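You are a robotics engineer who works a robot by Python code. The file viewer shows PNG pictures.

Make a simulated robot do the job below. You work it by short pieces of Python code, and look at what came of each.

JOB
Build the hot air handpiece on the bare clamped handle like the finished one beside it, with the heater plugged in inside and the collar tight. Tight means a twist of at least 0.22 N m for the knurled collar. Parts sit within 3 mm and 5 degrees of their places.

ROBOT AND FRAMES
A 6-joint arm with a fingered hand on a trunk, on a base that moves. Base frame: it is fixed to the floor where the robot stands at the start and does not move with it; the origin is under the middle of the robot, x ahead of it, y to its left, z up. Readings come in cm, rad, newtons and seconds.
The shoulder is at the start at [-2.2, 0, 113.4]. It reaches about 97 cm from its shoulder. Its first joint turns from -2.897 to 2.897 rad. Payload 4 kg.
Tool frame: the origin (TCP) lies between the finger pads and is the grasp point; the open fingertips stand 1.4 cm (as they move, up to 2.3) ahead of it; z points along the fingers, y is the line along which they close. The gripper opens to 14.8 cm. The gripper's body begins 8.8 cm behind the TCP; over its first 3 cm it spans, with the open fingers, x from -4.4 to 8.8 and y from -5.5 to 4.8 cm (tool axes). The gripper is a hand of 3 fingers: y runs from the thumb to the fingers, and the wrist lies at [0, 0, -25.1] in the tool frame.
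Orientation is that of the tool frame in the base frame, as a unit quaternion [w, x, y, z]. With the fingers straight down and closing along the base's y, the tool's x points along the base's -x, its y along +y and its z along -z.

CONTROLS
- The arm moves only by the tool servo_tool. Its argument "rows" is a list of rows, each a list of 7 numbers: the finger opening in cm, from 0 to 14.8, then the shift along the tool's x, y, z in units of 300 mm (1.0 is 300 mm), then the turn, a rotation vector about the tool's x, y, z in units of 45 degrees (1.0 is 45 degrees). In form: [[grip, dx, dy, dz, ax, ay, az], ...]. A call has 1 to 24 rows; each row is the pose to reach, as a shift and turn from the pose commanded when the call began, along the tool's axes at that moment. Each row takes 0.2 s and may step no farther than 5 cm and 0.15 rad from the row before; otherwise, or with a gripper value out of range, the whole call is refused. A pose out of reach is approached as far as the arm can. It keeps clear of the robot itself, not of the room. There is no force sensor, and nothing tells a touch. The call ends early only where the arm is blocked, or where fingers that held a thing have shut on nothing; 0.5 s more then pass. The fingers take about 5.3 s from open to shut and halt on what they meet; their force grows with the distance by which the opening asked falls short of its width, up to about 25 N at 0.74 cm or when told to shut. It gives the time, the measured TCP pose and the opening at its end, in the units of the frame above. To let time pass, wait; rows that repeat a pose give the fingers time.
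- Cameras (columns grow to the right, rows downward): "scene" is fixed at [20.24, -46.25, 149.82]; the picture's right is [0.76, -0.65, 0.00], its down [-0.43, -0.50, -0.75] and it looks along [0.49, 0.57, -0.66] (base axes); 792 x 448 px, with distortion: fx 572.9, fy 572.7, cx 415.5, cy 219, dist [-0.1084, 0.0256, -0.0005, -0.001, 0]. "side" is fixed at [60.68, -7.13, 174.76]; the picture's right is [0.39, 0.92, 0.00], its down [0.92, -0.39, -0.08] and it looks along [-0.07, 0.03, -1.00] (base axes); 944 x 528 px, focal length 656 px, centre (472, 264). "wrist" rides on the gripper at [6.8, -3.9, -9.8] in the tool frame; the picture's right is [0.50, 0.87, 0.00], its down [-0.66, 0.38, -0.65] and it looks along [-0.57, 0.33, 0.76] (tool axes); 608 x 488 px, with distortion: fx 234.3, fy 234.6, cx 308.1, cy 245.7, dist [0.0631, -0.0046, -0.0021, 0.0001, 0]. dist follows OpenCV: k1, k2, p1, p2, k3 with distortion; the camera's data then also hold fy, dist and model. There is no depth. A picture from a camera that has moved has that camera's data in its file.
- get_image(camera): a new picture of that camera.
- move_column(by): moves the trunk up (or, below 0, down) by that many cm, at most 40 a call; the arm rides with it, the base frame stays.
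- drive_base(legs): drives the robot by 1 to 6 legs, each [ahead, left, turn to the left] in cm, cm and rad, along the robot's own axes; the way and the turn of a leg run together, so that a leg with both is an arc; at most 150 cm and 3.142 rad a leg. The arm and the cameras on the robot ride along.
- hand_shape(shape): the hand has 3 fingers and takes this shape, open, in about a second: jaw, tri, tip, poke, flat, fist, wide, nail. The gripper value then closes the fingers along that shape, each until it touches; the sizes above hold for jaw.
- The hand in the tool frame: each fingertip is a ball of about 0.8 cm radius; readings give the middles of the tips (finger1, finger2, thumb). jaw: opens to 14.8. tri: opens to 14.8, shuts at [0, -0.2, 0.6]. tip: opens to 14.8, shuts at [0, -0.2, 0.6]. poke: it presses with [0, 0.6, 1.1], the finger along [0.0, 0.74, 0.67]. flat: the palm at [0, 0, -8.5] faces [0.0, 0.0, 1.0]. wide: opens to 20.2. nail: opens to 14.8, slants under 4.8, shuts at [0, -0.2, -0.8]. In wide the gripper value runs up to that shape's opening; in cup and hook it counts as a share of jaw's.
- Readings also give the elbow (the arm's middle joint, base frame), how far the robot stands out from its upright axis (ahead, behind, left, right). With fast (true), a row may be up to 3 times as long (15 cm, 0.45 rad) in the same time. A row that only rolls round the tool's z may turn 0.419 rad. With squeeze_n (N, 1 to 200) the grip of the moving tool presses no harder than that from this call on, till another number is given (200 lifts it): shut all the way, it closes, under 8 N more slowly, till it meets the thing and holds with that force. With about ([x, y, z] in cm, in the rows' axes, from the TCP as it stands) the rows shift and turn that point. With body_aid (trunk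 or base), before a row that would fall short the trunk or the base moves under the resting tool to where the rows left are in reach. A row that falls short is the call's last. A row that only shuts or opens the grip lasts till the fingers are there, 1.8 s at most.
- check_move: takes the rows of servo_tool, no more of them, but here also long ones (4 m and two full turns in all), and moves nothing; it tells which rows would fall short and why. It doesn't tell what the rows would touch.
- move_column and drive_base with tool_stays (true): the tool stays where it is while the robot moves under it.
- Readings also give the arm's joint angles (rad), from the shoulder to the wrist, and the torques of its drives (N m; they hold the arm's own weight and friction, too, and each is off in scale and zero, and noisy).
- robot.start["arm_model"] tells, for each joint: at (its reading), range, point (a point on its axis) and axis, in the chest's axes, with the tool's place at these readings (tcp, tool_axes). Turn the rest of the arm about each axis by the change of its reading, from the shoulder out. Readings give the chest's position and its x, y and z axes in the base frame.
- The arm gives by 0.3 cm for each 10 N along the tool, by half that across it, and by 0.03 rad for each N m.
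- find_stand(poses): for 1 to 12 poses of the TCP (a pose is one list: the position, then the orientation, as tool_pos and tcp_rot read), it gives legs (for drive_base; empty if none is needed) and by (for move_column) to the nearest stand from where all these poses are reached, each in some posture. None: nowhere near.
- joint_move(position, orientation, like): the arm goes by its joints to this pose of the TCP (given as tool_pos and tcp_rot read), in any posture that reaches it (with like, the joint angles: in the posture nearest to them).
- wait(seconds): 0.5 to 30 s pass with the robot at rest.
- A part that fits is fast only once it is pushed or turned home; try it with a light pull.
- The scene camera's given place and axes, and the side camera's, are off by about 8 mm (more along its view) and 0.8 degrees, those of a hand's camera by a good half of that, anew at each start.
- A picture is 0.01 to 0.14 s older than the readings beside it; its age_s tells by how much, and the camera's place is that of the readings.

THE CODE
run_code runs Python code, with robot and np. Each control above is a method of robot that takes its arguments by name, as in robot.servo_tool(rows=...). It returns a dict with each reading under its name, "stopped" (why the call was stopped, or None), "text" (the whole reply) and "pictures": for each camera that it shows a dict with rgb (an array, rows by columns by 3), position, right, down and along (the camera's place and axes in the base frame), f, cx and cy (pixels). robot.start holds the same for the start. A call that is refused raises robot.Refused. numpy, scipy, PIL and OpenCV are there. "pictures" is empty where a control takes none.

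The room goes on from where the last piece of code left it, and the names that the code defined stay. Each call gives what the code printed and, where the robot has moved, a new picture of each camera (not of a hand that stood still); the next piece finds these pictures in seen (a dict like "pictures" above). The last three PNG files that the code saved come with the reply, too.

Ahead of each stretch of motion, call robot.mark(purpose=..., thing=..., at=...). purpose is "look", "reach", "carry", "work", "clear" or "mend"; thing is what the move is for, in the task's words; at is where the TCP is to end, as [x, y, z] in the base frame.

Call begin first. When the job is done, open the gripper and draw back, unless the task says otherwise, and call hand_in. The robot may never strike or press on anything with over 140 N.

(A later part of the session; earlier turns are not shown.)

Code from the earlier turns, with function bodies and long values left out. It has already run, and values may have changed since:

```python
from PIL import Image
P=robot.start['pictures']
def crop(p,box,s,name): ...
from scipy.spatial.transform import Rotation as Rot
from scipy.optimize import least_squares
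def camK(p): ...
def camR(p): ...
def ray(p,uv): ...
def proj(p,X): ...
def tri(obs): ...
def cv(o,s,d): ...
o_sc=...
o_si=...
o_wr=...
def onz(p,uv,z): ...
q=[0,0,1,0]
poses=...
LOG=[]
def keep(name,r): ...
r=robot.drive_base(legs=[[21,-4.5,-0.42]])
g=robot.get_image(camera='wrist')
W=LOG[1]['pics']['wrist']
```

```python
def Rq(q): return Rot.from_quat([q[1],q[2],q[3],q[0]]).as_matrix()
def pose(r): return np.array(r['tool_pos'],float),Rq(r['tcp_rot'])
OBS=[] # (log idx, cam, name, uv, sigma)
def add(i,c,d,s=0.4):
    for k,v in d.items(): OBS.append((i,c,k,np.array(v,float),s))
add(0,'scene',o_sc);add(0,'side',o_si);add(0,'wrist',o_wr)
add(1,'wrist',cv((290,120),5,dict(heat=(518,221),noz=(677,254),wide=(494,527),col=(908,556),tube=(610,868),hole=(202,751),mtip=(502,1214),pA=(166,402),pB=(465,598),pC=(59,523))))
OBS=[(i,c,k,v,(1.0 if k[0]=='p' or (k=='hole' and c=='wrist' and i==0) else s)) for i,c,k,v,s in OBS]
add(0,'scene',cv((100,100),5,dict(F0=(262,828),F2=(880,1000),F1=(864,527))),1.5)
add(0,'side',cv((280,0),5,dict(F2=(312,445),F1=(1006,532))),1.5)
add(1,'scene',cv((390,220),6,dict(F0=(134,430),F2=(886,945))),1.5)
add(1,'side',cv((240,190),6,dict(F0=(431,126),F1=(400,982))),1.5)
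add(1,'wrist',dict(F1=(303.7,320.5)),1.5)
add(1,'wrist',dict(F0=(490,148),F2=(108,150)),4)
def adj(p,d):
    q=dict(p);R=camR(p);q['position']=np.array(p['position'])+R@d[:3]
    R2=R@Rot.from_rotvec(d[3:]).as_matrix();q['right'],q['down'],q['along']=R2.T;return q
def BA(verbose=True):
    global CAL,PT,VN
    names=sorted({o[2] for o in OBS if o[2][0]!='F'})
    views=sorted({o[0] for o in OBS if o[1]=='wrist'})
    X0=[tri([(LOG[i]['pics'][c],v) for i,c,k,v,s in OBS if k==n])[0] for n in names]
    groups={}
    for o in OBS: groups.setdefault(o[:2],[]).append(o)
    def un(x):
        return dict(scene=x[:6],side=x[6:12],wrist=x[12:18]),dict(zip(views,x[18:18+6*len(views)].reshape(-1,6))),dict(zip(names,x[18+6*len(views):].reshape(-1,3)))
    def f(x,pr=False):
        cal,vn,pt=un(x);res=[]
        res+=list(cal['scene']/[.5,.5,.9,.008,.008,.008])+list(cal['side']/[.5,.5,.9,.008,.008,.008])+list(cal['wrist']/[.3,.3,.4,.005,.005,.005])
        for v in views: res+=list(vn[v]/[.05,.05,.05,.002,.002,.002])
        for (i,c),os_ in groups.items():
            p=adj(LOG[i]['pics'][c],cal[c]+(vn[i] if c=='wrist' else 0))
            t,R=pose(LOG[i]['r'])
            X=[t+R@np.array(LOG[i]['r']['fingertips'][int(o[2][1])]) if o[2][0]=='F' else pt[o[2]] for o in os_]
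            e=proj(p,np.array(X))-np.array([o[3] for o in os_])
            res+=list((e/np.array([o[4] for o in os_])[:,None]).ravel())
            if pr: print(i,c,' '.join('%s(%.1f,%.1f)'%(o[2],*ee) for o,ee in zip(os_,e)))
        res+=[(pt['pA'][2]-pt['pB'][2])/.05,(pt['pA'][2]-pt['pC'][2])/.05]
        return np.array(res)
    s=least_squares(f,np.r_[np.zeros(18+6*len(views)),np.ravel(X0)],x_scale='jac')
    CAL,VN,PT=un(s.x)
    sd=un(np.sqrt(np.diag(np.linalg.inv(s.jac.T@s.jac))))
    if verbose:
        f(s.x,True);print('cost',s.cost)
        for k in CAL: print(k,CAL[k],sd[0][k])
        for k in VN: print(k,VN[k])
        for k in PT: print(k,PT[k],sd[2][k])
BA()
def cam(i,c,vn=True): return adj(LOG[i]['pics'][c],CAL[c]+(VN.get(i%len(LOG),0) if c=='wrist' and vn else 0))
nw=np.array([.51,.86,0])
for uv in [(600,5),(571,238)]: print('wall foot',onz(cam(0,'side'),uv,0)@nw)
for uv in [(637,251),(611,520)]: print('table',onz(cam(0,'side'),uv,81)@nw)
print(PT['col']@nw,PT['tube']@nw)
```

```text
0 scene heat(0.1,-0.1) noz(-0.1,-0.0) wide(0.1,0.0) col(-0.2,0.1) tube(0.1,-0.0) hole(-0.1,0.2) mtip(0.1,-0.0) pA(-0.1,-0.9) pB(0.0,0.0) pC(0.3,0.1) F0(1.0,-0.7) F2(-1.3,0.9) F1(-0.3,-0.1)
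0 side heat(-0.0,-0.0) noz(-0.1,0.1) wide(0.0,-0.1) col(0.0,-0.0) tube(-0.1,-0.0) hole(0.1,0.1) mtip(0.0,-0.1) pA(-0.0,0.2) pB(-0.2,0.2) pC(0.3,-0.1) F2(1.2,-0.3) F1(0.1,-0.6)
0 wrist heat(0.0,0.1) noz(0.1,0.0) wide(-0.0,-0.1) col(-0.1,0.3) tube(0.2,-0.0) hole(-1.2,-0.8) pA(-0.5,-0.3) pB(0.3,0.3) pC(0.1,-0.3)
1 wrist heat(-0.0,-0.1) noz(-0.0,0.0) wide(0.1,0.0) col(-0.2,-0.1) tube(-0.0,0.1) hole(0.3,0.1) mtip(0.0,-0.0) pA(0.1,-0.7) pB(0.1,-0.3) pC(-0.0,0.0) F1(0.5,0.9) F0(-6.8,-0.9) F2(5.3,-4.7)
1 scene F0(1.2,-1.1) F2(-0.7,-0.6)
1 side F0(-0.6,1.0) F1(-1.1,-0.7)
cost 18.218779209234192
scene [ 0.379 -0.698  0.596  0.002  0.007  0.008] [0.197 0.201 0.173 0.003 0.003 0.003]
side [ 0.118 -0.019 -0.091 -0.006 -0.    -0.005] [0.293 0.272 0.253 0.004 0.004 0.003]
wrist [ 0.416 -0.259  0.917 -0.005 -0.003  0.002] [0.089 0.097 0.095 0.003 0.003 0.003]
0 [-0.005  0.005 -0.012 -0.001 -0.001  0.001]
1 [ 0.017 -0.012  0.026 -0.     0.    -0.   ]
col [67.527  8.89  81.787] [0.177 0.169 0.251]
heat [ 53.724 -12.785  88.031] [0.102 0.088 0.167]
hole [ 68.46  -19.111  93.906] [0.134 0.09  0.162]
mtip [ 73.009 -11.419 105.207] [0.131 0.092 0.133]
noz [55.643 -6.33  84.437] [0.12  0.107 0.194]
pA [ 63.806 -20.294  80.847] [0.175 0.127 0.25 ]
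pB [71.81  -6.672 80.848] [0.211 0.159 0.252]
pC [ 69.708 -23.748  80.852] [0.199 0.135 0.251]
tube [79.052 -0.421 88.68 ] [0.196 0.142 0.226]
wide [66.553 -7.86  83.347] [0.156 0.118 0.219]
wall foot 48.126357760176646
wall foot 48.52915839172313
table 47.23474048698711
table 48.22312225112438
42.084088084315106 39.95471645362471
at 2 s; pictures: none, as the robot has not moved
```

```python
from scipy.interpolate import CubicSpline, PchipInterpolator
def Ryaw(deg): return Rot.from_euler('z',deg,degrees=True).as_matrix()@np.diag([-1.,1,-1])
def yaw_of(R): return np.degrees(np.arctan2(-R[1,0],-R[0,0]))
CMD=dict(p=np.array(r['tool_pos'],float),yaw=yaw_of(Rq(r['tcp_rot'])),tilt=np.zeros(3),g=14.8)
def Rc(yaw,tilt): return Rot.from_rotvec(tilt).as_matrix()@Ryaw(yaw)
def plan(pts,yaw=None,g=None,n=None,tilt=None,v=4.0,gfrac=(0,0),yfrac=(0,1),ease=0.25,wmax=0.145):
    p0=CMD['p'];y0=CMD['yaw'];yaw=y0 if yaw is None else yaw;g=CMD['g'] if g is None else g
    tilt=CMD['tilt'] if tilt is None else np.array(tilt,float)
    pts=np.vstack([p0]+[np.array(p,float) for p in pts]);d=np.r_[0,np.cumsum(np.linalg.norm(np.diff(pts,axis=0),axis=1)+1e-6)]
    sp=PchipInterpolator(d/d[-1],pts)
    N=n or 1
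    while True:
        t=np.linspace(0,1,401);w=np.clip(np.minimum(t,1-t)/ease,0,1)+1e-3;S=np.cumsum(w);S=(S-S[0])/(S[-1]-S[0])
        tt=np.arange(N+1)/N;s=np.interp(tt,t,S)
        Pp=sp(s);Y=y0+(yaw-y0)*np.interp(np.clip((tt-yfrac[0])/(yfrac[1]-yfrac[0]),0,1),t,S)
        if np.linalg.norm(np.diff(Pp,axis=0),axis=1).max()<=v and np.abs(np.radians(np.diff(Y))).max()<=wmax: break
        N+=1
    G=[g if tt[i]>=gfrac[1] else CMD['g']+(g-CMD['g'])*max(0,(tt[i]-gfrac[0])/(gfrac[1]-gfrac[0])) for i in range(N+1)]
    return [(Pp[i],Y[i],CMD['tilt']+(tilt-CMD['tilt'])*s[i],G[i]) for i in range(1,N+1)]
def torows(W):
    R0=Rc(CMD['yaw'],CMD['tilt']);rows=[]
    for p,y,tl,g in W:
        rv=Rot.from_matrix(R0.T@Rc(y,tl)).as_rotvec()
        if np.allclose(tl,CMD['tilt']): rv=np.array([0,0,-np.radians(y-CMD['yaw'])])
        rows.append([float(g)]+[float(a) for a in R0.T@(p-CMD['p'])/30]+[float(a) for a in rv/(np.pi/4)])
    return rows
def show(r):
    p,R=pose(r)
    print('t',r['clock'],'stop',r['stopped'],'pos',p,'err',p-CMD['p'],'rot err',Rot.from_matrix(R@Rc(CMD['yaw'],CMD['tilt']).T).as_rotvec(),'open',r['opening'])
    print('   tips',r['fingertips'],'\n   q',r['joint angles'],'tau',r['joint torques'],'chest',r['chest position'])
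def run(W,**kw):
    global last
    for i in range(0,len(W),24):
        w=W[i:i+24];last=robot.servo_tool(rows=torows(w),**kw)
        CMD.update(p=np.array(w[-1][0]),yaw=w[-1][1],tilt=np.array(w[-1][2]),g=w[-1][3]);show(last)
        if last['stopped']: print(last['text']);break
    return last
W=plan([[52.8,-15.5,101],[53.7,-12.8,92]],yaw=-110,g=4.5,n=18)
print(len(W),robot.check_move(rows=torows(W))['text'])
robot.mark(purpose='reach',thing='heater',at=[53.7,-12.8,86.8])
r=run(W);print(r['text']);i=keep('above heater',r)
crop(LOG[i]['pics']['wrist'],(0,0,608,488),2,'a.png')
```

```text
18 every row is in reach
fingertips at the last pose, as now bent (base frame): [[59.9, -7.6, 91.4], [55.0, -20.9, 91.4], [45.9, -10.1, 91.4]]
t 5.9 stop None pos [ 53.61 -12.94  91.91] err [-0.09 -0.14 -0.09] rot err [-0.003  0.     0.001] open 4.54
   tips [[2.62, 1.52, 0.53], [-2.61, 1.44, 0.56], [0.08, -3.09, 0.7]] 
   q [-0.288, 0.281, 0.0, 2.285, -0.084, 0.459, 0.286] tau [0.27, -13.64, -0.42, -3.97, 0.0, -0.11, 0.01] chest [14.62, -6.59, 113.65]
clock: 5.9
tool_pos: [53.61, -12.94, 91.91]
tcp_rot: [0.001, 0.819, 0.574, -0.001]
opening: 4.54
shape: jaw
fingertips: [[2.62, 1.52, 0.53], [-2.61, 1.44, 0.56], [0.08, -3.09, 0.7]]
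joint angles: [-0.288, 0.281, 0.0, 2.285, -0.084, 0.459, 0.286]
joint torques: [0.27, -13.64, -0.42, -3.97, 0.0, -0.11, 0.01]
elbow: [34.97, -11.43, 146.59]
joints allow a turn about the tool's z of: [2.618, -3.316]
trunk travel left (down, up): [-28.3, 3.4]
robot x, y, heading: [19.33, -8.5, -0.416]
stands out: [38.8, 27.2, 35.6, 26.0]
chest position: [14.62, -6.59, 113.65]
chest axes: [[0.9056, -0.4056, -0.1238], [0.4087, 0.9127, -0.0001], [0.113, -0.0505, 0.9923]]
at 6 s; pictures: scene, wrist, side, a.png
```

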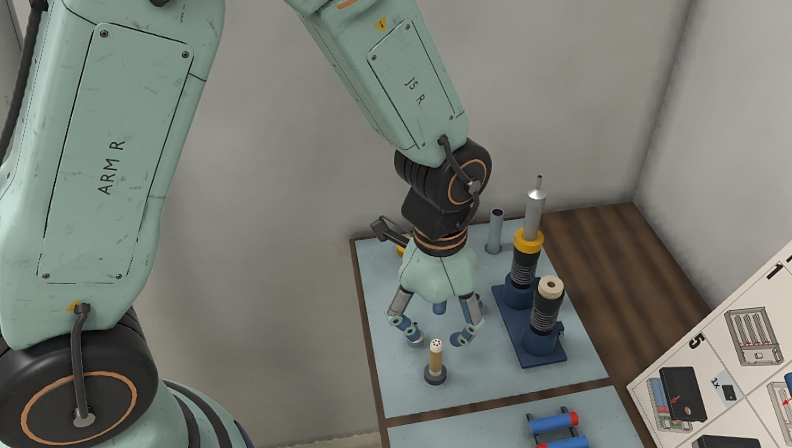

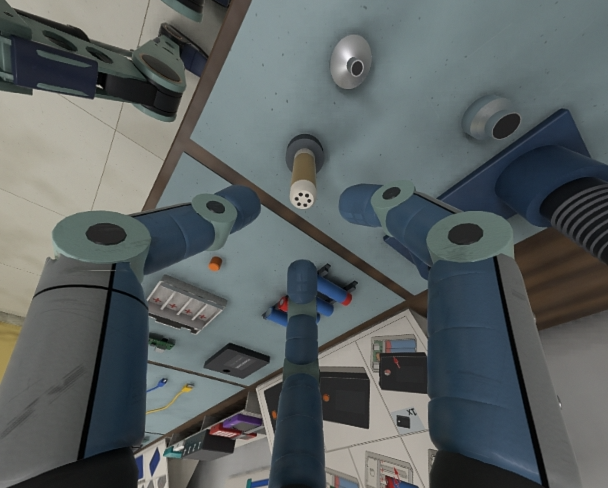

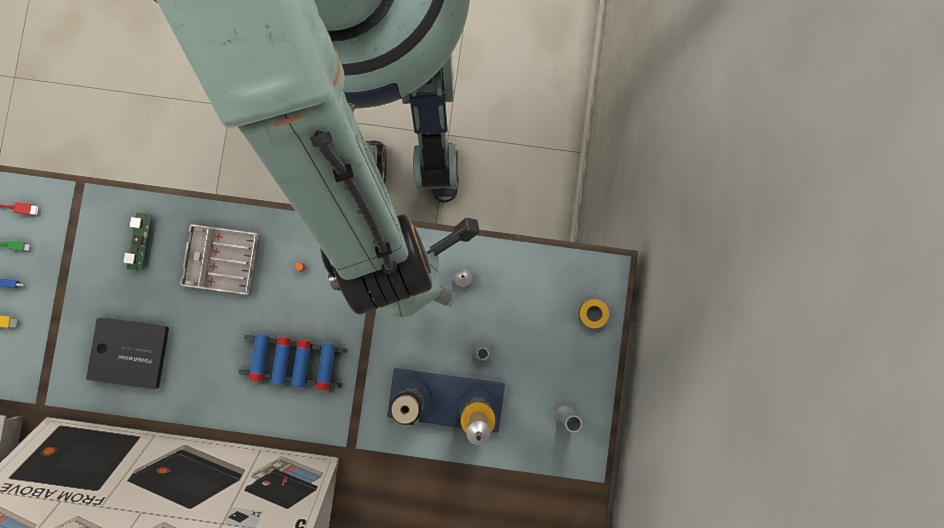

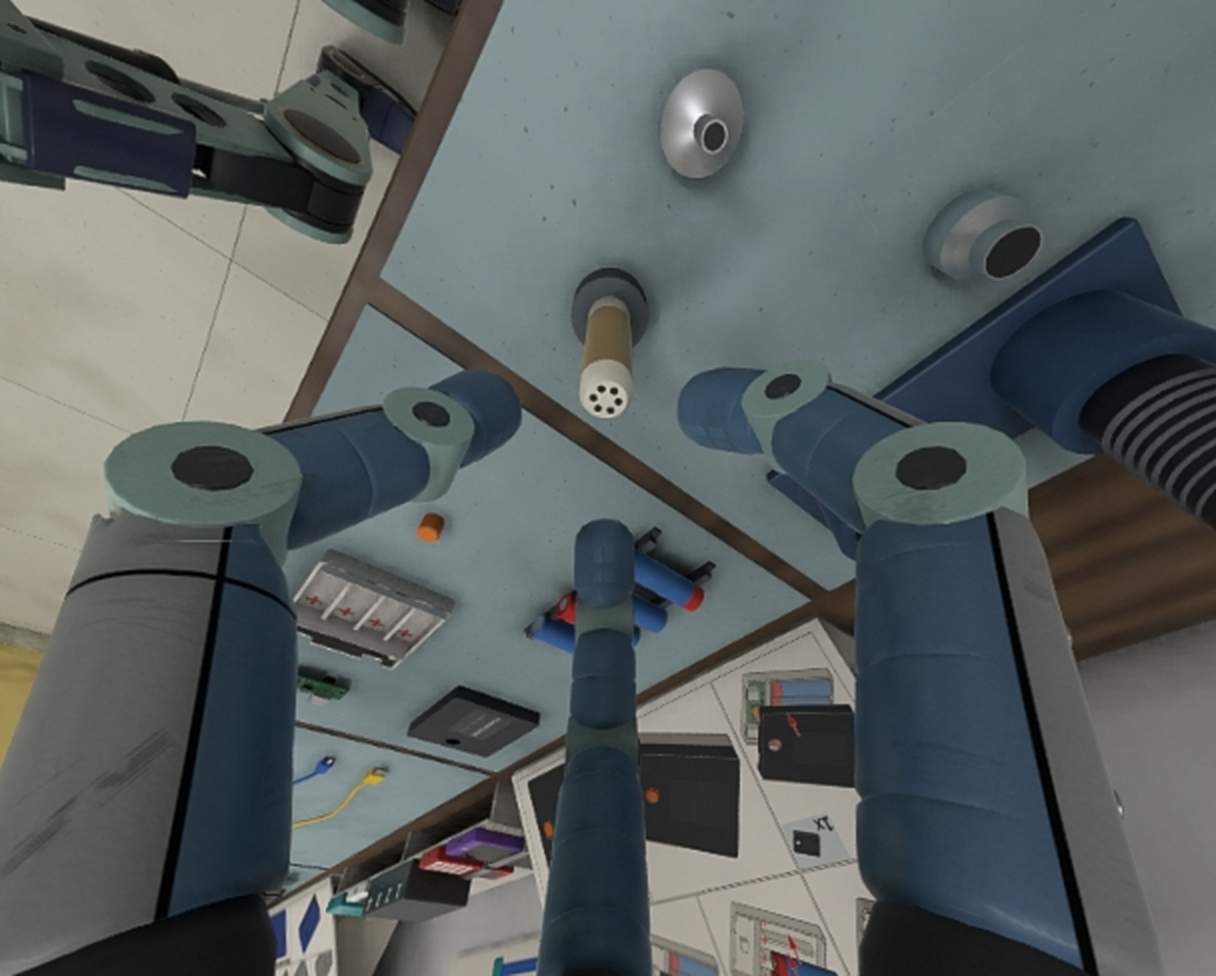

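```python
add(2,'wrist',cv((0,0),2,dict(heat=(605.5,399),noz=(713.5,135.5),wide=(1013,252))))
add(2,'wrist',cv((0,0),2,dict(pB=(1136,221))),1.5)
add(2,'wrist',cv((0,0),2,dict(F2=(479,412),F0=(720,408),F1=(604,549))),1.0)
BA()
crop(LOG[2]['pics']['wrist'],(200,120,400,300),6,'a.png')
crop(LOG[2]['pics']['scene'],(370,250,500,390),8,'b.png')
```

```text
0 scene heat(0.1,-0.1) noz(0.1,-0.1) wide(0.1,-0.0) col(-0.2,0.1) tube(0.0,0.1) hole(-0.1,0.2) mtip(0.1,0.2) pA(-0.1,-1.0) pB(0.2,-0.2) pC(0.2,-0.0) F0(-0.1,-0.6) F2(-1.8,0.9) F1(-1.2,-0.6)
0 side heat(0.1,0.0) noz(-0.3,0.2) wide(-0.0,-0.1) col(-0.0,-0.0) tube(-0.1,-0.0) hole(0.2,0.1) mtip(0.0,0.0) pA(0.1,0.1) pB(-0.4,0.3) pC(0.4,-0.2) F2(1.2,-0.7) F1(0.5,-1.6)
0 wrist heat(0.1,-0.1) noz(-0.1,-0.0) wide(-0.1,-0.1) col(0.1,0.4) tube(0.3,0.1) hole(-1.5,-0.8) pA(-0.6,-0.4) pB(0.1,0.5) pC(-0.0,-0.4)
1 wrist heat(0.2,-0.4) noz(-0.0,-0.0) wide(-0.0,0.0) col(-0.3,-0.0) tube(-0.1,0.2) hole(0.2,0.2) mtip(0.2,0.1) pA(-0.1,-0.7) pB(-0.2,0.0) pC(-0.3,0.1) F1(1.6,2.1) F0(-1.3,-3.8) F2(3.6,-7.1)
1 scene F0(1.0,-1.5) F2(-0.3,-1.0)
1 side F0(-0.3,0.9) F1(-0.5,-0.4)
2 wrist heat(0.1,0.1) noz(-0.0,-0.1) wide(0.0,-0.0) pB(-0.5,-1.0) F2(3.5,-1.8) F0(-3.9,3.7) F1(-1.1,-1.1)
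cost 53.02249400146843
scene [ 0.3   -0.875  0.743 -0.002  0.009  0.011] [0.173 0.177 0.161 0.003 0.002 0.002]
side [ 0.329  0.097  0.146 -0.005 -0.004 -0.002] [0.261 0.239 0.216 0.003 0.003 0.003]
wrist [ 0.314 -0.153  1.171 -0.    -0.005  0.003] [0.06  0.061 0.069 0.002 0.002 0.002]
0 [-0.011 -0.006 -0.028 -0.001 -0.002  0.001]
1 [ 0.06  -0.038 -0.042  0.001  0.001 -0.001]
2 [-0.04   0.039  0.088 -0.    -0.     0.001]
col [67.456  8.634 81.676] [0.104 0.093 0.183]
heat [ 53.664 -12.911  87.995] [0.034 0.045 0.08 ]
hole [ 68.364 -19.251  93.814] [0.081 0.066 0.111]
mtip [ 72.971 -11.56  105.019] [0.098 0.076 0.1  ]
noz [55.577 -6.526 84.44 ] [0.045 0.043 0.126]
pA [ 63.672 -20.451  80.833] [0.116 0.1   0.164]
pB [71.689 -6.933 80.838] [0.132 0.089 0.166]
pC [ 69.544 -23.91   80.836] [0.131 0.109 0.167]
tube [78.968 -0.647 88.497] [0.118 0.088 0.16 ]
wide [66.442 -8.069 83.286] [0.079 0.059 0.128]
at 6 s; pictures: a.png, b.png
```

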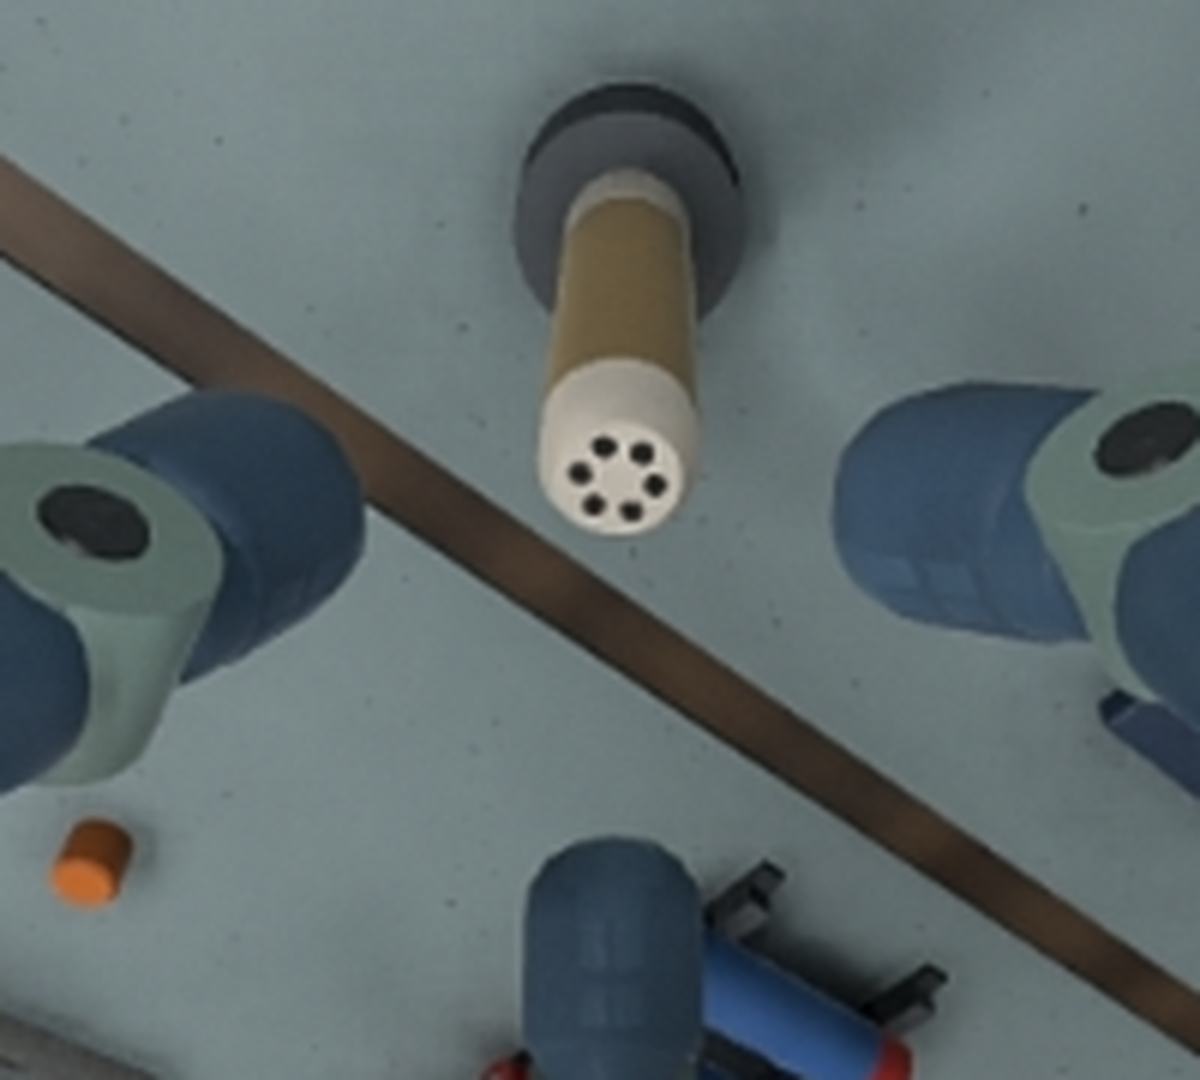

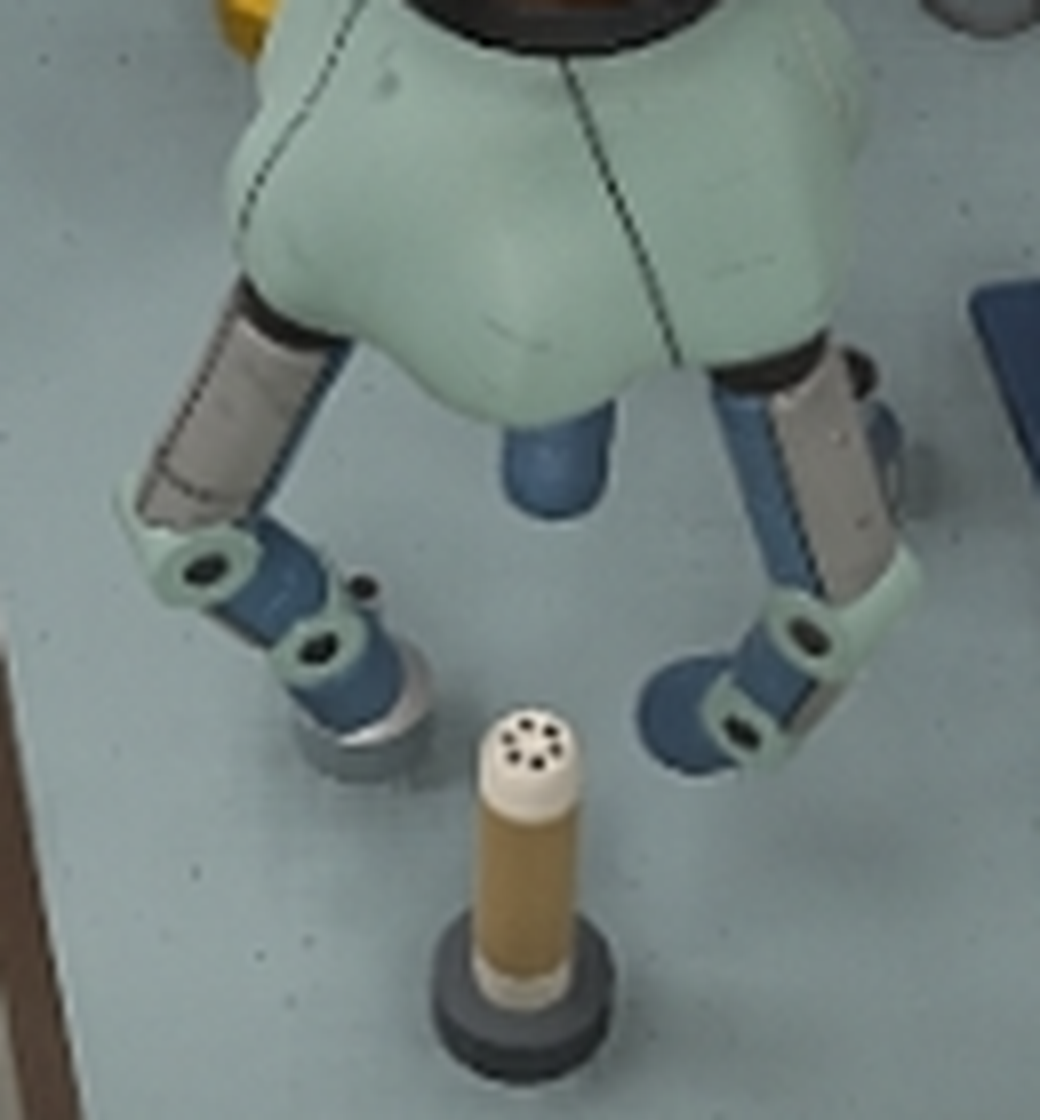

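```python
OBS=[(i,c,k,v,(8.0 if k in('F0','F2') and c=='wrist' else (2.0 if k=='F1' and c=='wrist' else s))) for i,c,k,v,s in OBS]
add(2,'scene',cv((370,250),8,dict(F0=(555,467),F1=(694,715),F2=(348,678))),1.5)
BA()
from PIL import ImageDraw
def circ(c,r,ax=(0,0,1),n=72):
    ax=np.array(ax,float);ax/=np.linalg.norm(ax);u=np.cross(ax,[0,1,0]);u/=np.linalg.norm(u);v=np.cross(ax,u)
    a=np.linspace(0,2*np.pi,n,endpoint=False);return np.array(c)+r*(np.outer(np.cos(a),u)+np.outer(np.sin(a),v))
def ov(p,ctr,half,s,curves=(),gain=1.0):
    u=proj(p,ctr)[0];hw,hh=half if hasattr(half,'__len__') else (half,half)
    x0,y0=int(u[0]-hw),int(u[1]-hh)
    im=Image.fromarray(np.clip(p['rgb']*gain,0,255).astype(np.uint8)).crop((x0,y0,x0+2*hw,y0+2*hh)).resize((2*hw*s,2*hh*s),Image.BICUBIC)
    d=ImageDraw.Draw(im)
    for cu in curves:
        for a in (proj(p,cu)+0.5-[x0,y0])*s: d.ellipse([a[0]-1,a[1]-1,a[0]+1,a[1]+1],fill=(255,0,0))
    d.text((2,2),f'{x0},{y0} x{s}',fill=(255,255,0));print('crop',x0,y0,s,im.size)
    return im
def row(ims,name):
    o=Image.new('RGB',(sum(i.width for i in ims),max(i.height for i in ims)));x=0
    for i in ims: o.paste(i,(x,0));x+=i.width
    o.save(name)
Z=np.array([0,0,1.])
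h=PT['heat'];cs=[circ(h,.6,n=30),circ(h-Z*1.0,.8,n=30),circ(h-Z*6.5,.8,n=30),circ(h-Z*6.5,1.6,n=40),circ(h-Z*7.7,1.6,n=40)]
row([ov(cam(0,'scene'),h-3.5*Z,(20,30),12,cs),ov(cam(2,'wrist'),h-3.5*Z,(30,45),8,cs),ov(cam(0,'wrist'),h-3.5*Z,(25,30),12,cs)],'a.png')
h=PT['hole'];cs=[circ(h,.5,n=20),circ(h,1.65,n=40),circ(h-Z*1.2,1.65,n=40)]
row([ov(cam(0,'scene'),h,22,12,cs),ov(cam(0,'side'),h,22,12,cs),ov(cam(1,'wrist'),h,22,12,cs)],'b.png')
```

```text
0 scene heat(0.0,-0.1) noz(-0.1,-0.0) wide(0.1,-0.1) col(-0.2,0.1) tube(0.1,0.0) hole(-0.1,0.2) mtip(0.1,-0.0) pA(-0.1,-1.0) pB(0.2,-0.1) pC(0.3,0.0) F0(1.0,-0.8) F2(-1.3,0.8) F1(-0.3,-0.2)
0 side heat(-0.0,-0.0) noz(-0.1,0.1) wide(0.1,-0.0) col(0.0,-0.0) tube(-0.1,-0.0) hole(0.1,0.1) mtip(0.0,-0.1) pA(-0.1,0.1) pB(-0.4,0.4) pC(0.3,-0.1) F2(1.2,-0.2) F1(0.0,-0.7)
0 wrist heat(0.1,-0.1) noz(0.1,-0.0) wide(0.0,-0.0) col(-0.0,0.4) tube(0.2,0.0) hole(-1.3,-0.8) pA(-0.6,-0.3) pB(0.1,0.5) pC(0.0,-0.3)
1 wrist heat(0.0,-0.2) noz(-0.0,0.0) wide(0.1,0.1) col(-0.2,-0.0) tube(-0.0,0.1) hole(0.3,0.1) mtip(0.0,-0.0) pA(0.1,-0.7) pB(-0.1,-0.0) pC(0.0,0.1) F1(0.7,0.6) F0(-6.1,-1.8) F2(5.7,-5.7)
1 scene F0(1.1,-1.2) F2(-0.8,-0.8)
1 side F0(-0.5,1.0) F1(-1.0,-0.7)
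2 wrist heat(0.1,0.1) noz(0.0,0.0) wide(-0.1,0.0) pB(-0.6,-0.9) F2(3.2,0.0) F0(-7.0,5.8) F1(-2.6,-1.1)
2 scene F0(0.6,1.7) F1(-1.0,0.6) F2(1.0,0.7)
cost 20.408870910441806
scene [ 0.363 -0.7    0.576  0.002  0.008  0.008] [0.182 0.18  0.167 0.003 0.003 0.002]
side [ 0.129 -0.03  -0.119 -0.006 -0.    -0.005] [0.266 0.249 0.224 0.003 0.003 0.003]
wrist [ 0.384 -0.218  0.949 -0.005 -0.003  0.002] [0.074 0.087 0.088 0.003 0.003 0.002]
0 [ 0.005 -0.003 -0.014 -0.001 -0.     0.001]
1 [ 0.03  -0.011  0.002  0.     0.001 -0.   ]
2 [-0.024  0.008  0.026 -0.    -0.001 -0.   ]
col [67.548  8.888 81.747] [0.123 0.111 0.19 ]
heat [ 53.728 -12.793  88.008] [0.054 0.054 0.103]
hole [ 68.475 -19.127  93.891] [0.092 0.07  0.124]
mtip [ 73.026 -11.431 105.194] [0.104 0.081 0.113]
noz [55.651 -6.34  84.415] [0.066 0.061 0.137]
pA [ 63.806 -20.312  80.862] [0.128 0.103 0.177]
pB [71.845 -6.717 80.867] [0.147 0.1   0.178]
pC [ 69.709 -23.767  80.864] [0.145 0.112 0.179]
tube [79.081 -0.427 88.641] [0.134 0.101 0.168]
wide [66.578 -7.867 83.322] [0.097 0.072 0.142]
crop 415 327 12 (480, 720)
crop 273 129 8 (480, 720)
crop 164 163 12 (600, 720)
crop 528 261 12 (528, 528)
crop 382 387 12 (528, 528)
crop 308 247 12 (528, 528)
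at 6 s; pictures: a.png, b.png
```

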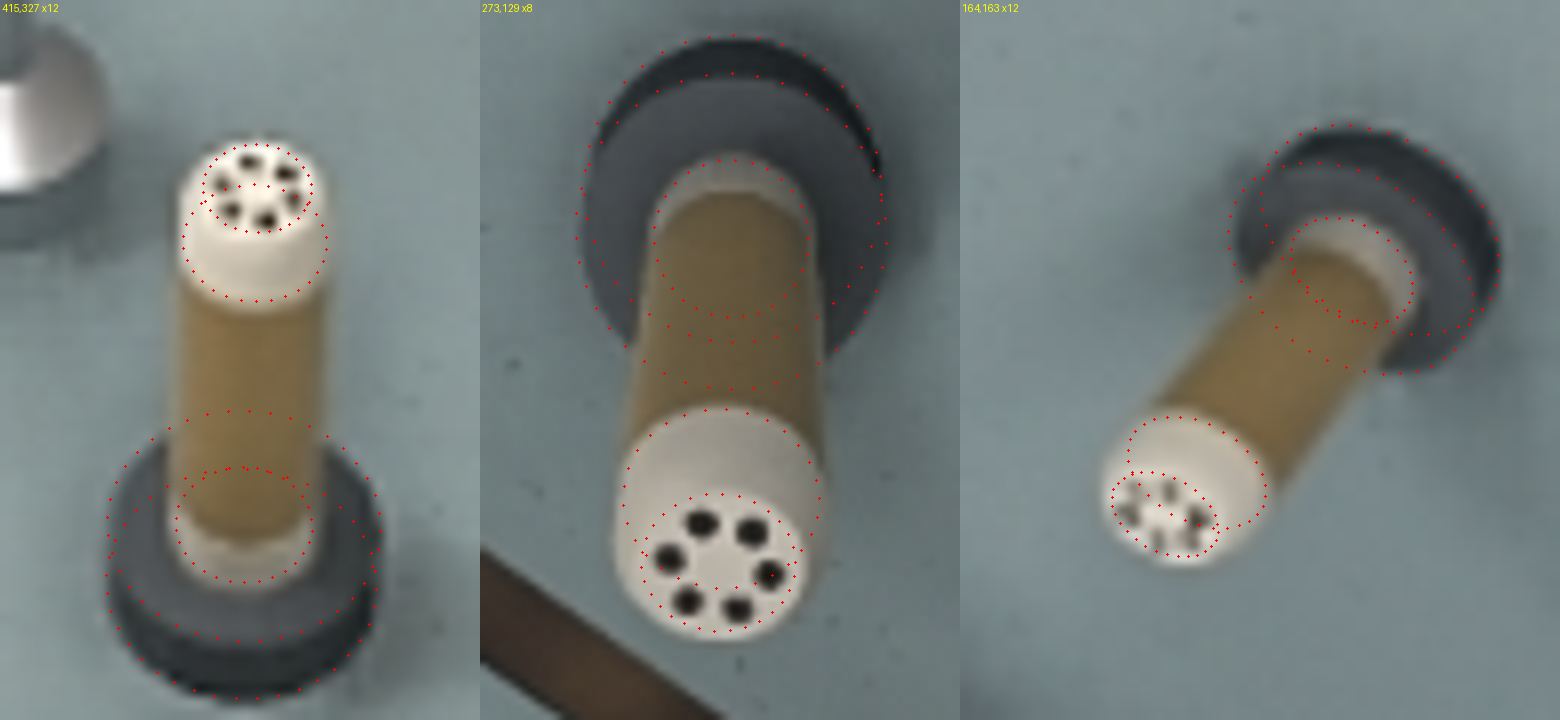

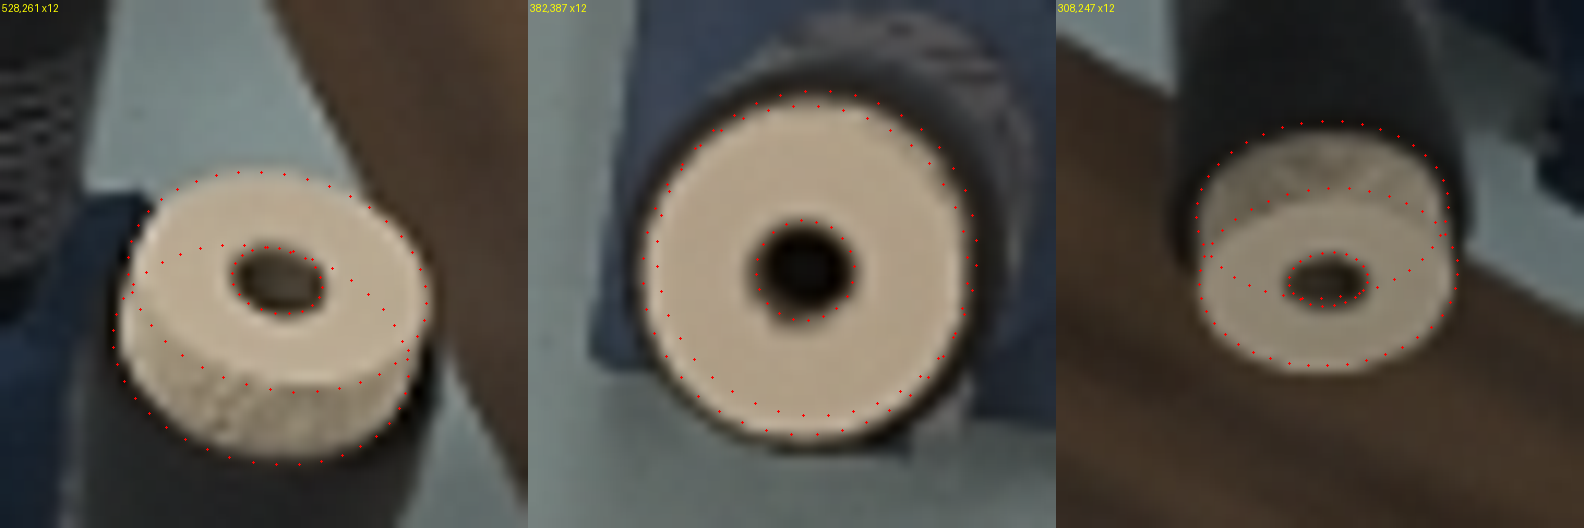

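```python
CMD['p']=CMD['p']+np.array([-.07,-.1,-.07])
r=run(plan([[53.75,-12.79,85.3]],g=2.6,n=6));i=keep('at heater',r)
h=PT['heat'];cs=[circ(h,.6,n=30),circ(h-Z*1.05,.85,n=30),circ(h-Z*6.5,.85,n=30)]
t,R=pose(r);tips=[t+R@np.array(f) for f in r['fingertips']]
cs+=[circ(x,.8,n=16) for x in tips]
row([ov(cam(i,'scene'),h-3.5*Z,(45,45),8,cs),ov(cam(i,'wrist'),h-3.5*Z,(70,70),6,cs)],'a.png')
```

```text
t 7.5 stop None pos [ 53.81 -12.79  85.39] err [0.06 0.   0.09] rot err [-0.002 -0.001  0.001] open 2.54
   tips [[1.75, 1.12, 0.62], [-1.82, 1.03, 0.65], [0.0, -2.1, 0.62]] 
   q [-0.284, 0.463, 0.0, 2.283, -0.131, 0.279, 0.333] tau [-0.32, -15.33, -0.17, -2.68, -0.06, -0.13, 0.09] chest [14.61, -6.59, 113.65]
crop 390 312 8 (720, 720)
crop 229 158 6 (840, 840)
at 8 s; pictures: scene, wrist, side, a.png
```

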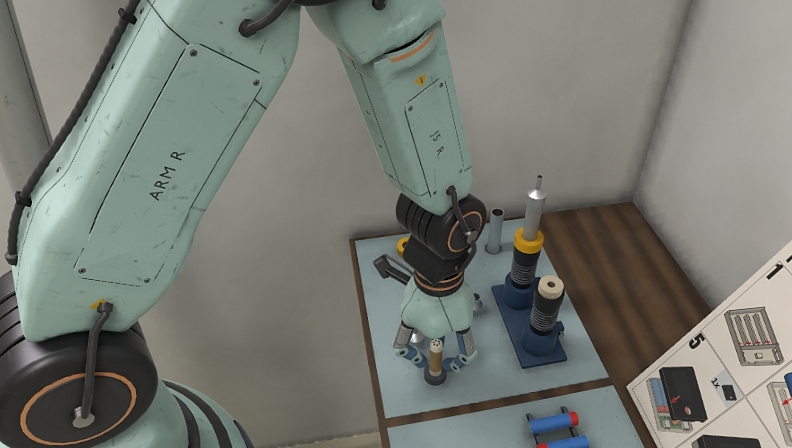

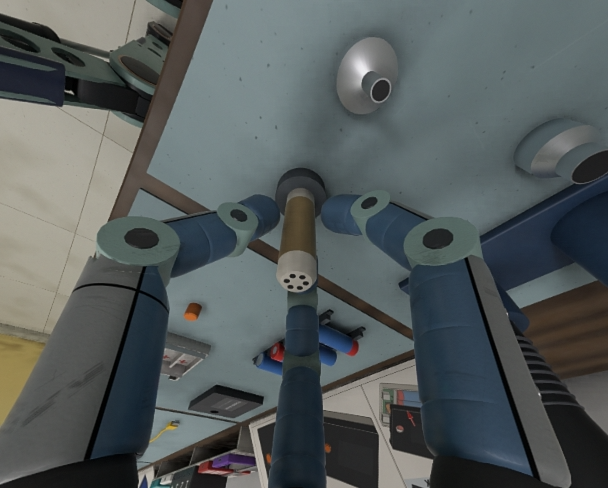

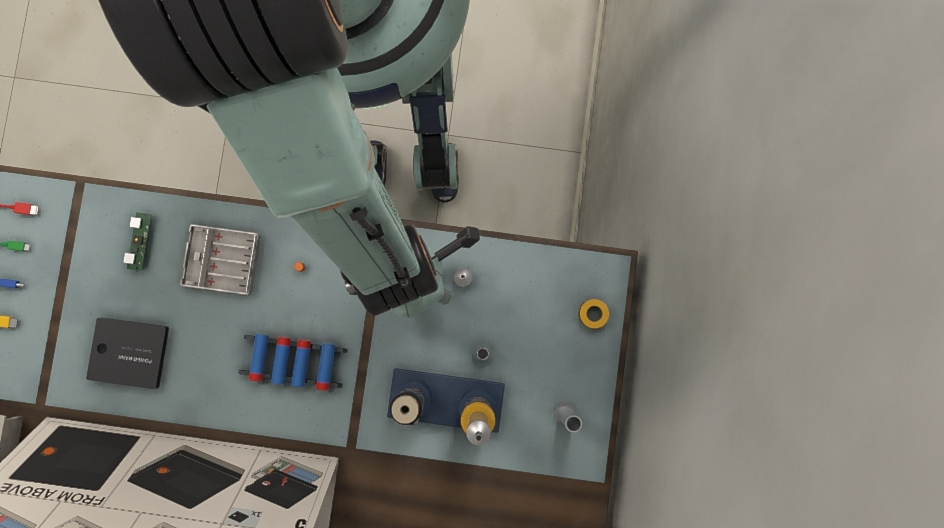

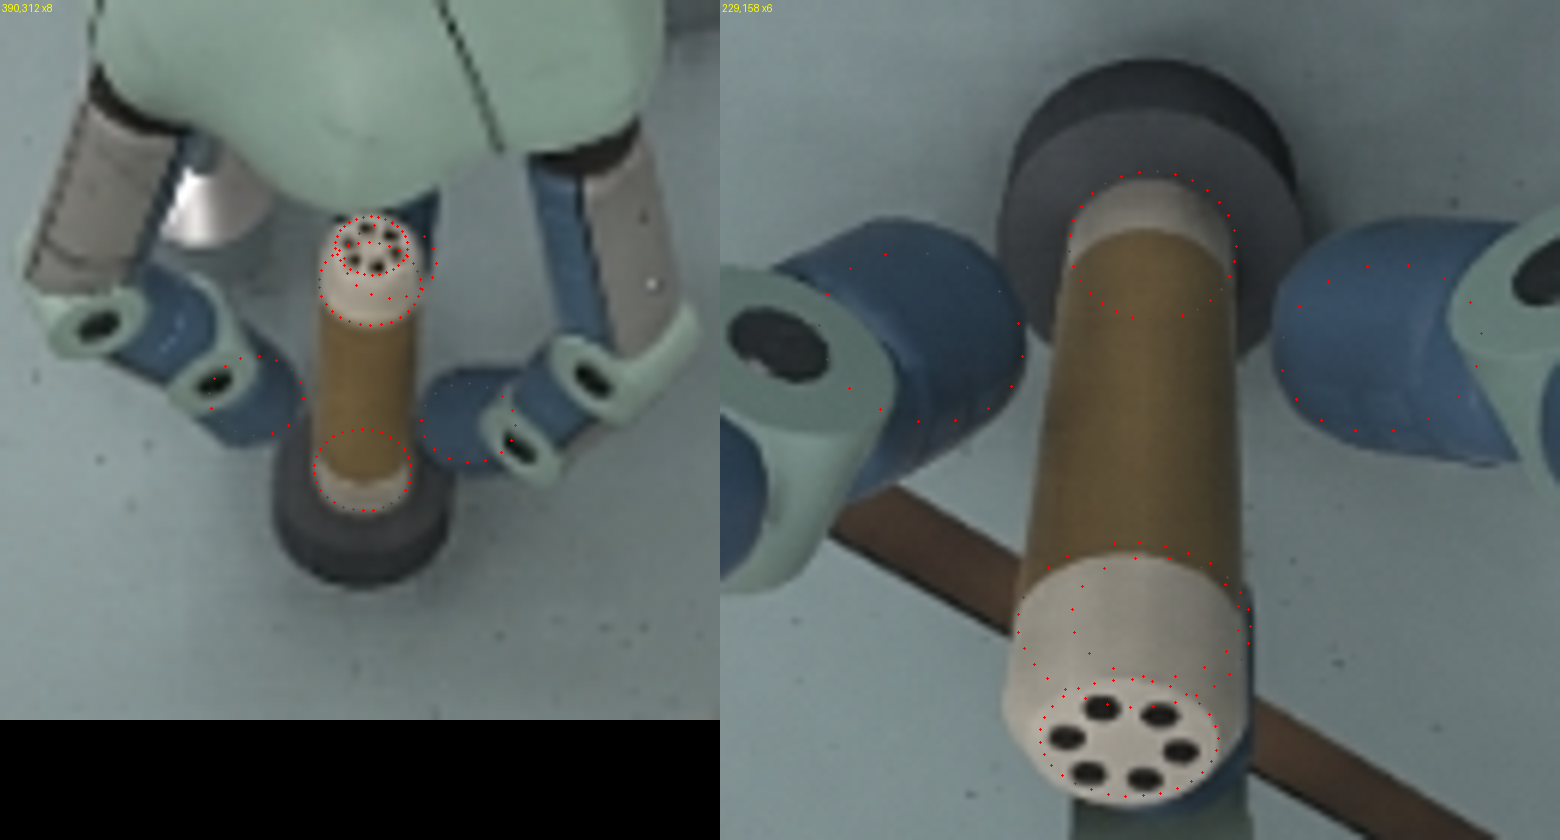

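```python
add(3,'wrist',cv((229,158),6,dict(heat=(1123.5-720,744))))
add(3,'wrist',dict(noz=(380.3,90.0)),0.8)
def grip(g,n=1,**kw): return run([(CMD['p'],CMD['yaw'],CMD['tilt'],g)]*n,**kw)
r=grip(0,squeeze_n=18);i=keep('heater gripped',r)
cs=[circ(h,.6,n=30),circ(h-Z*1.05,.85,n=30),circ(h-Z*6.5,.85,n=30)]
row([ov(cam(i,'scene'),h-3.5*Z,(45,45),8,cs),ov(cam(i,'wrist'),h-3.5*Z,(70,70),6,cs)],'a.png')
```

```text
t 8.8 stop None pos [ 53.79 -12.8   85.4 ] err [ 0.04 -0.01  0.1 ] rot err [-0.002 -0.001  0.001] open 1.24
   tips [[1.09, 0.65, 0.56], [-1.29, 0.8, 0.56], [-0.04, -1.32, 0.55]] 
   q [-0.284, 0.461, 0.0, 2.283, -0.133, 0.279, 0.333] tau [-0.38, -14.65, -0.51, -3.04, 0.0, -0.04, 0.05] chest [14.6, -6.59, 113.65]
crop 390 312 8 (720, 720)
crop 229 158 6 (840, 840)
at 9 s; pictures: scene, wrist, side, a.png
```

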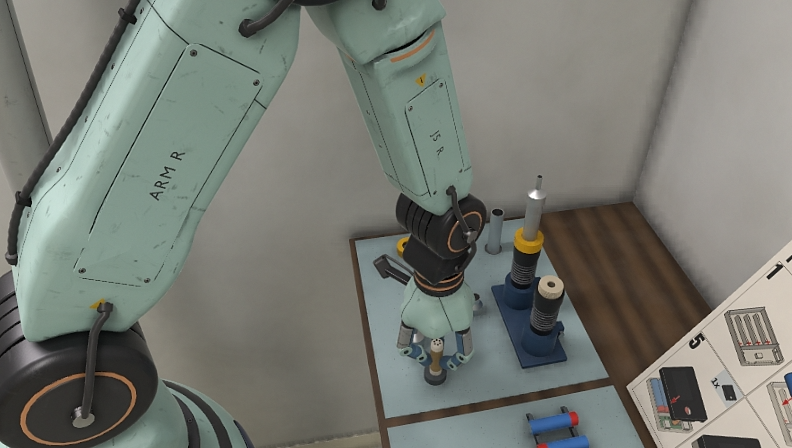

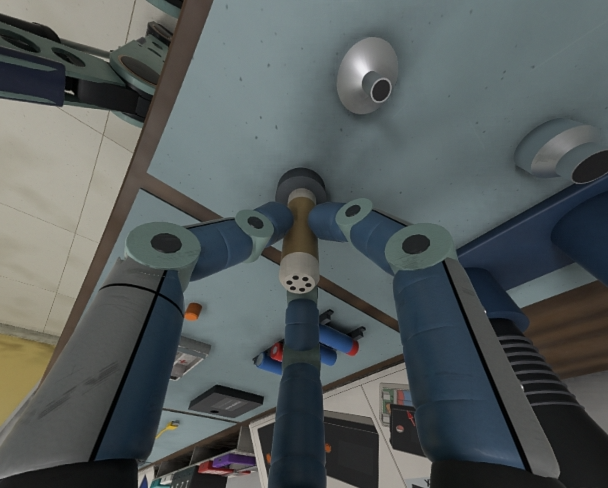

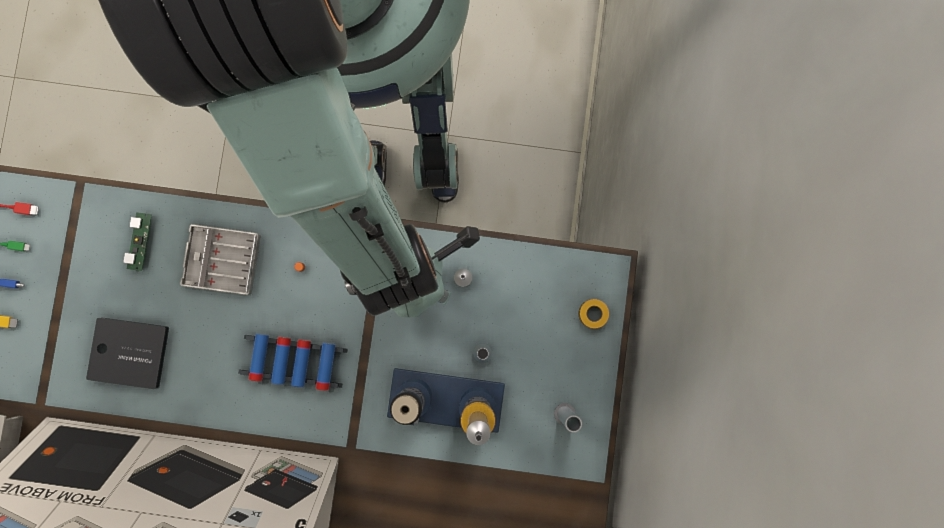

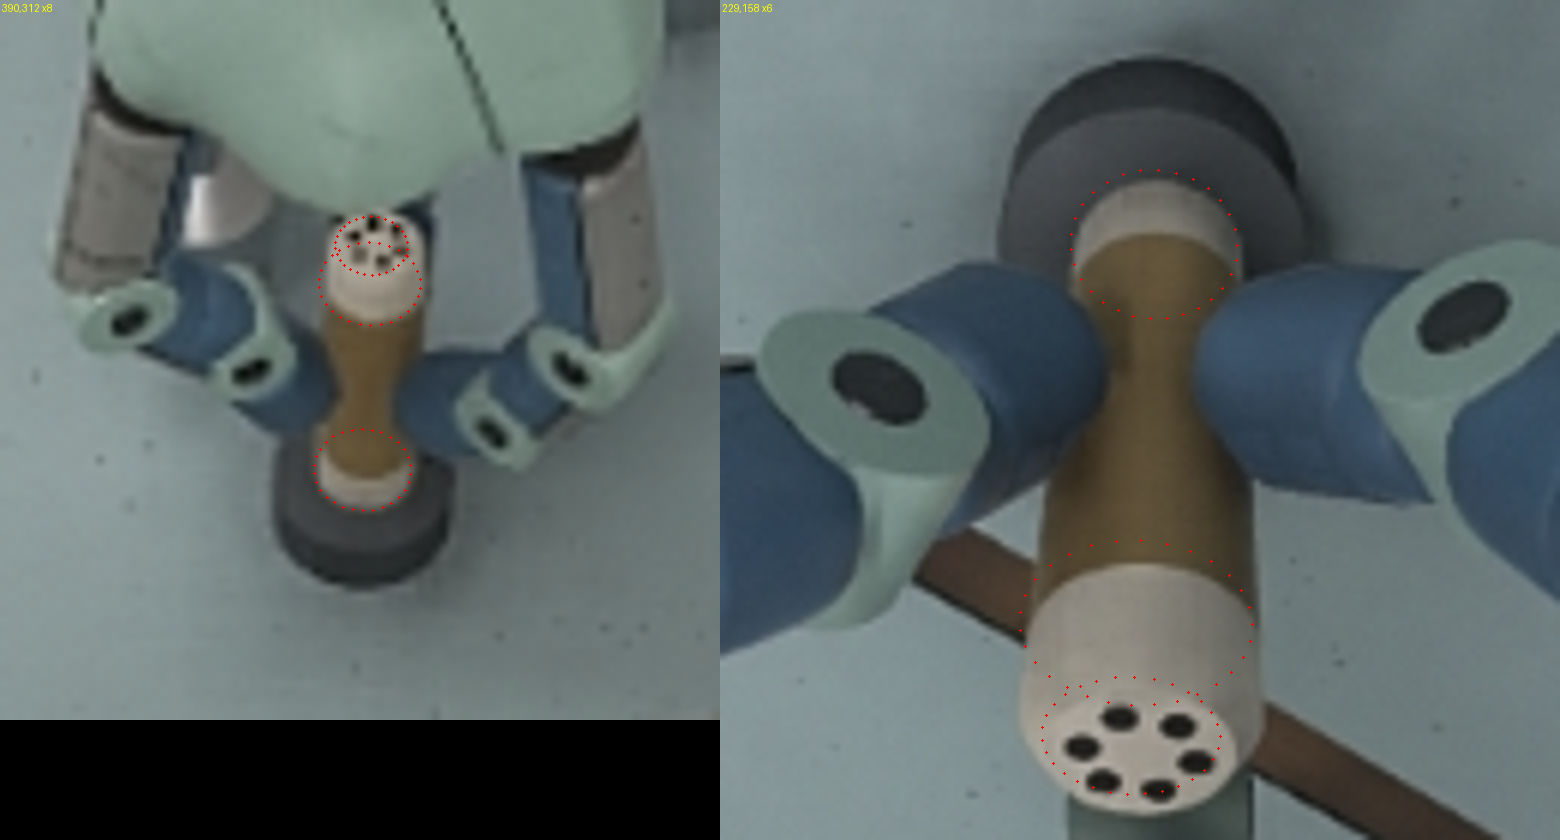

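```python
robot.mark(purpose='carry',thing='heater',at=[68.5,-19.1,97.9])
r=run(plan([[53.75,-12.79,91]],n=5));i=keep('heater lifted',r)
h2=h+Z*5.7
cs=[circ(h2,.6,n=30),circ(h2-Z*1.05,.85,n=30),circ(h2-Z*6.5,.85,n=30),circ(h2-Z*7.5,.4,n=16)]
row([ov(cam(i,'scene'),h2-5.5*Z,(45,45),8,cs),ov(cam(i,'wrist'),h2-4.5*Z,(70,80),6,cs)],'a.png')
```

```text
t 10.2 stop None pos [ 53.78 -12.71  91.17] err [0.03 0.08 0.17] rot err [-0.    -0.003  0.001] open 1.24
   tips [[1.09, 0.65, 0.56], [-1.29, 0.8, 0.56], [-0.04, -1.32, 0.55]] 
   q [-0.29, 0.304, 0.0, 2.286, -0.087, 0.431, 0.291] tau [-0.22, -13.0, -0.58, -3.58, 0.04, 0.03, 0.05] chest [14.61, -6.59, 113.65]
crop 390 296 8 (720, 720)
crop 230 136 6 (840, 960)
at 10 s; pictures: scene, wrist, side, a.png
```

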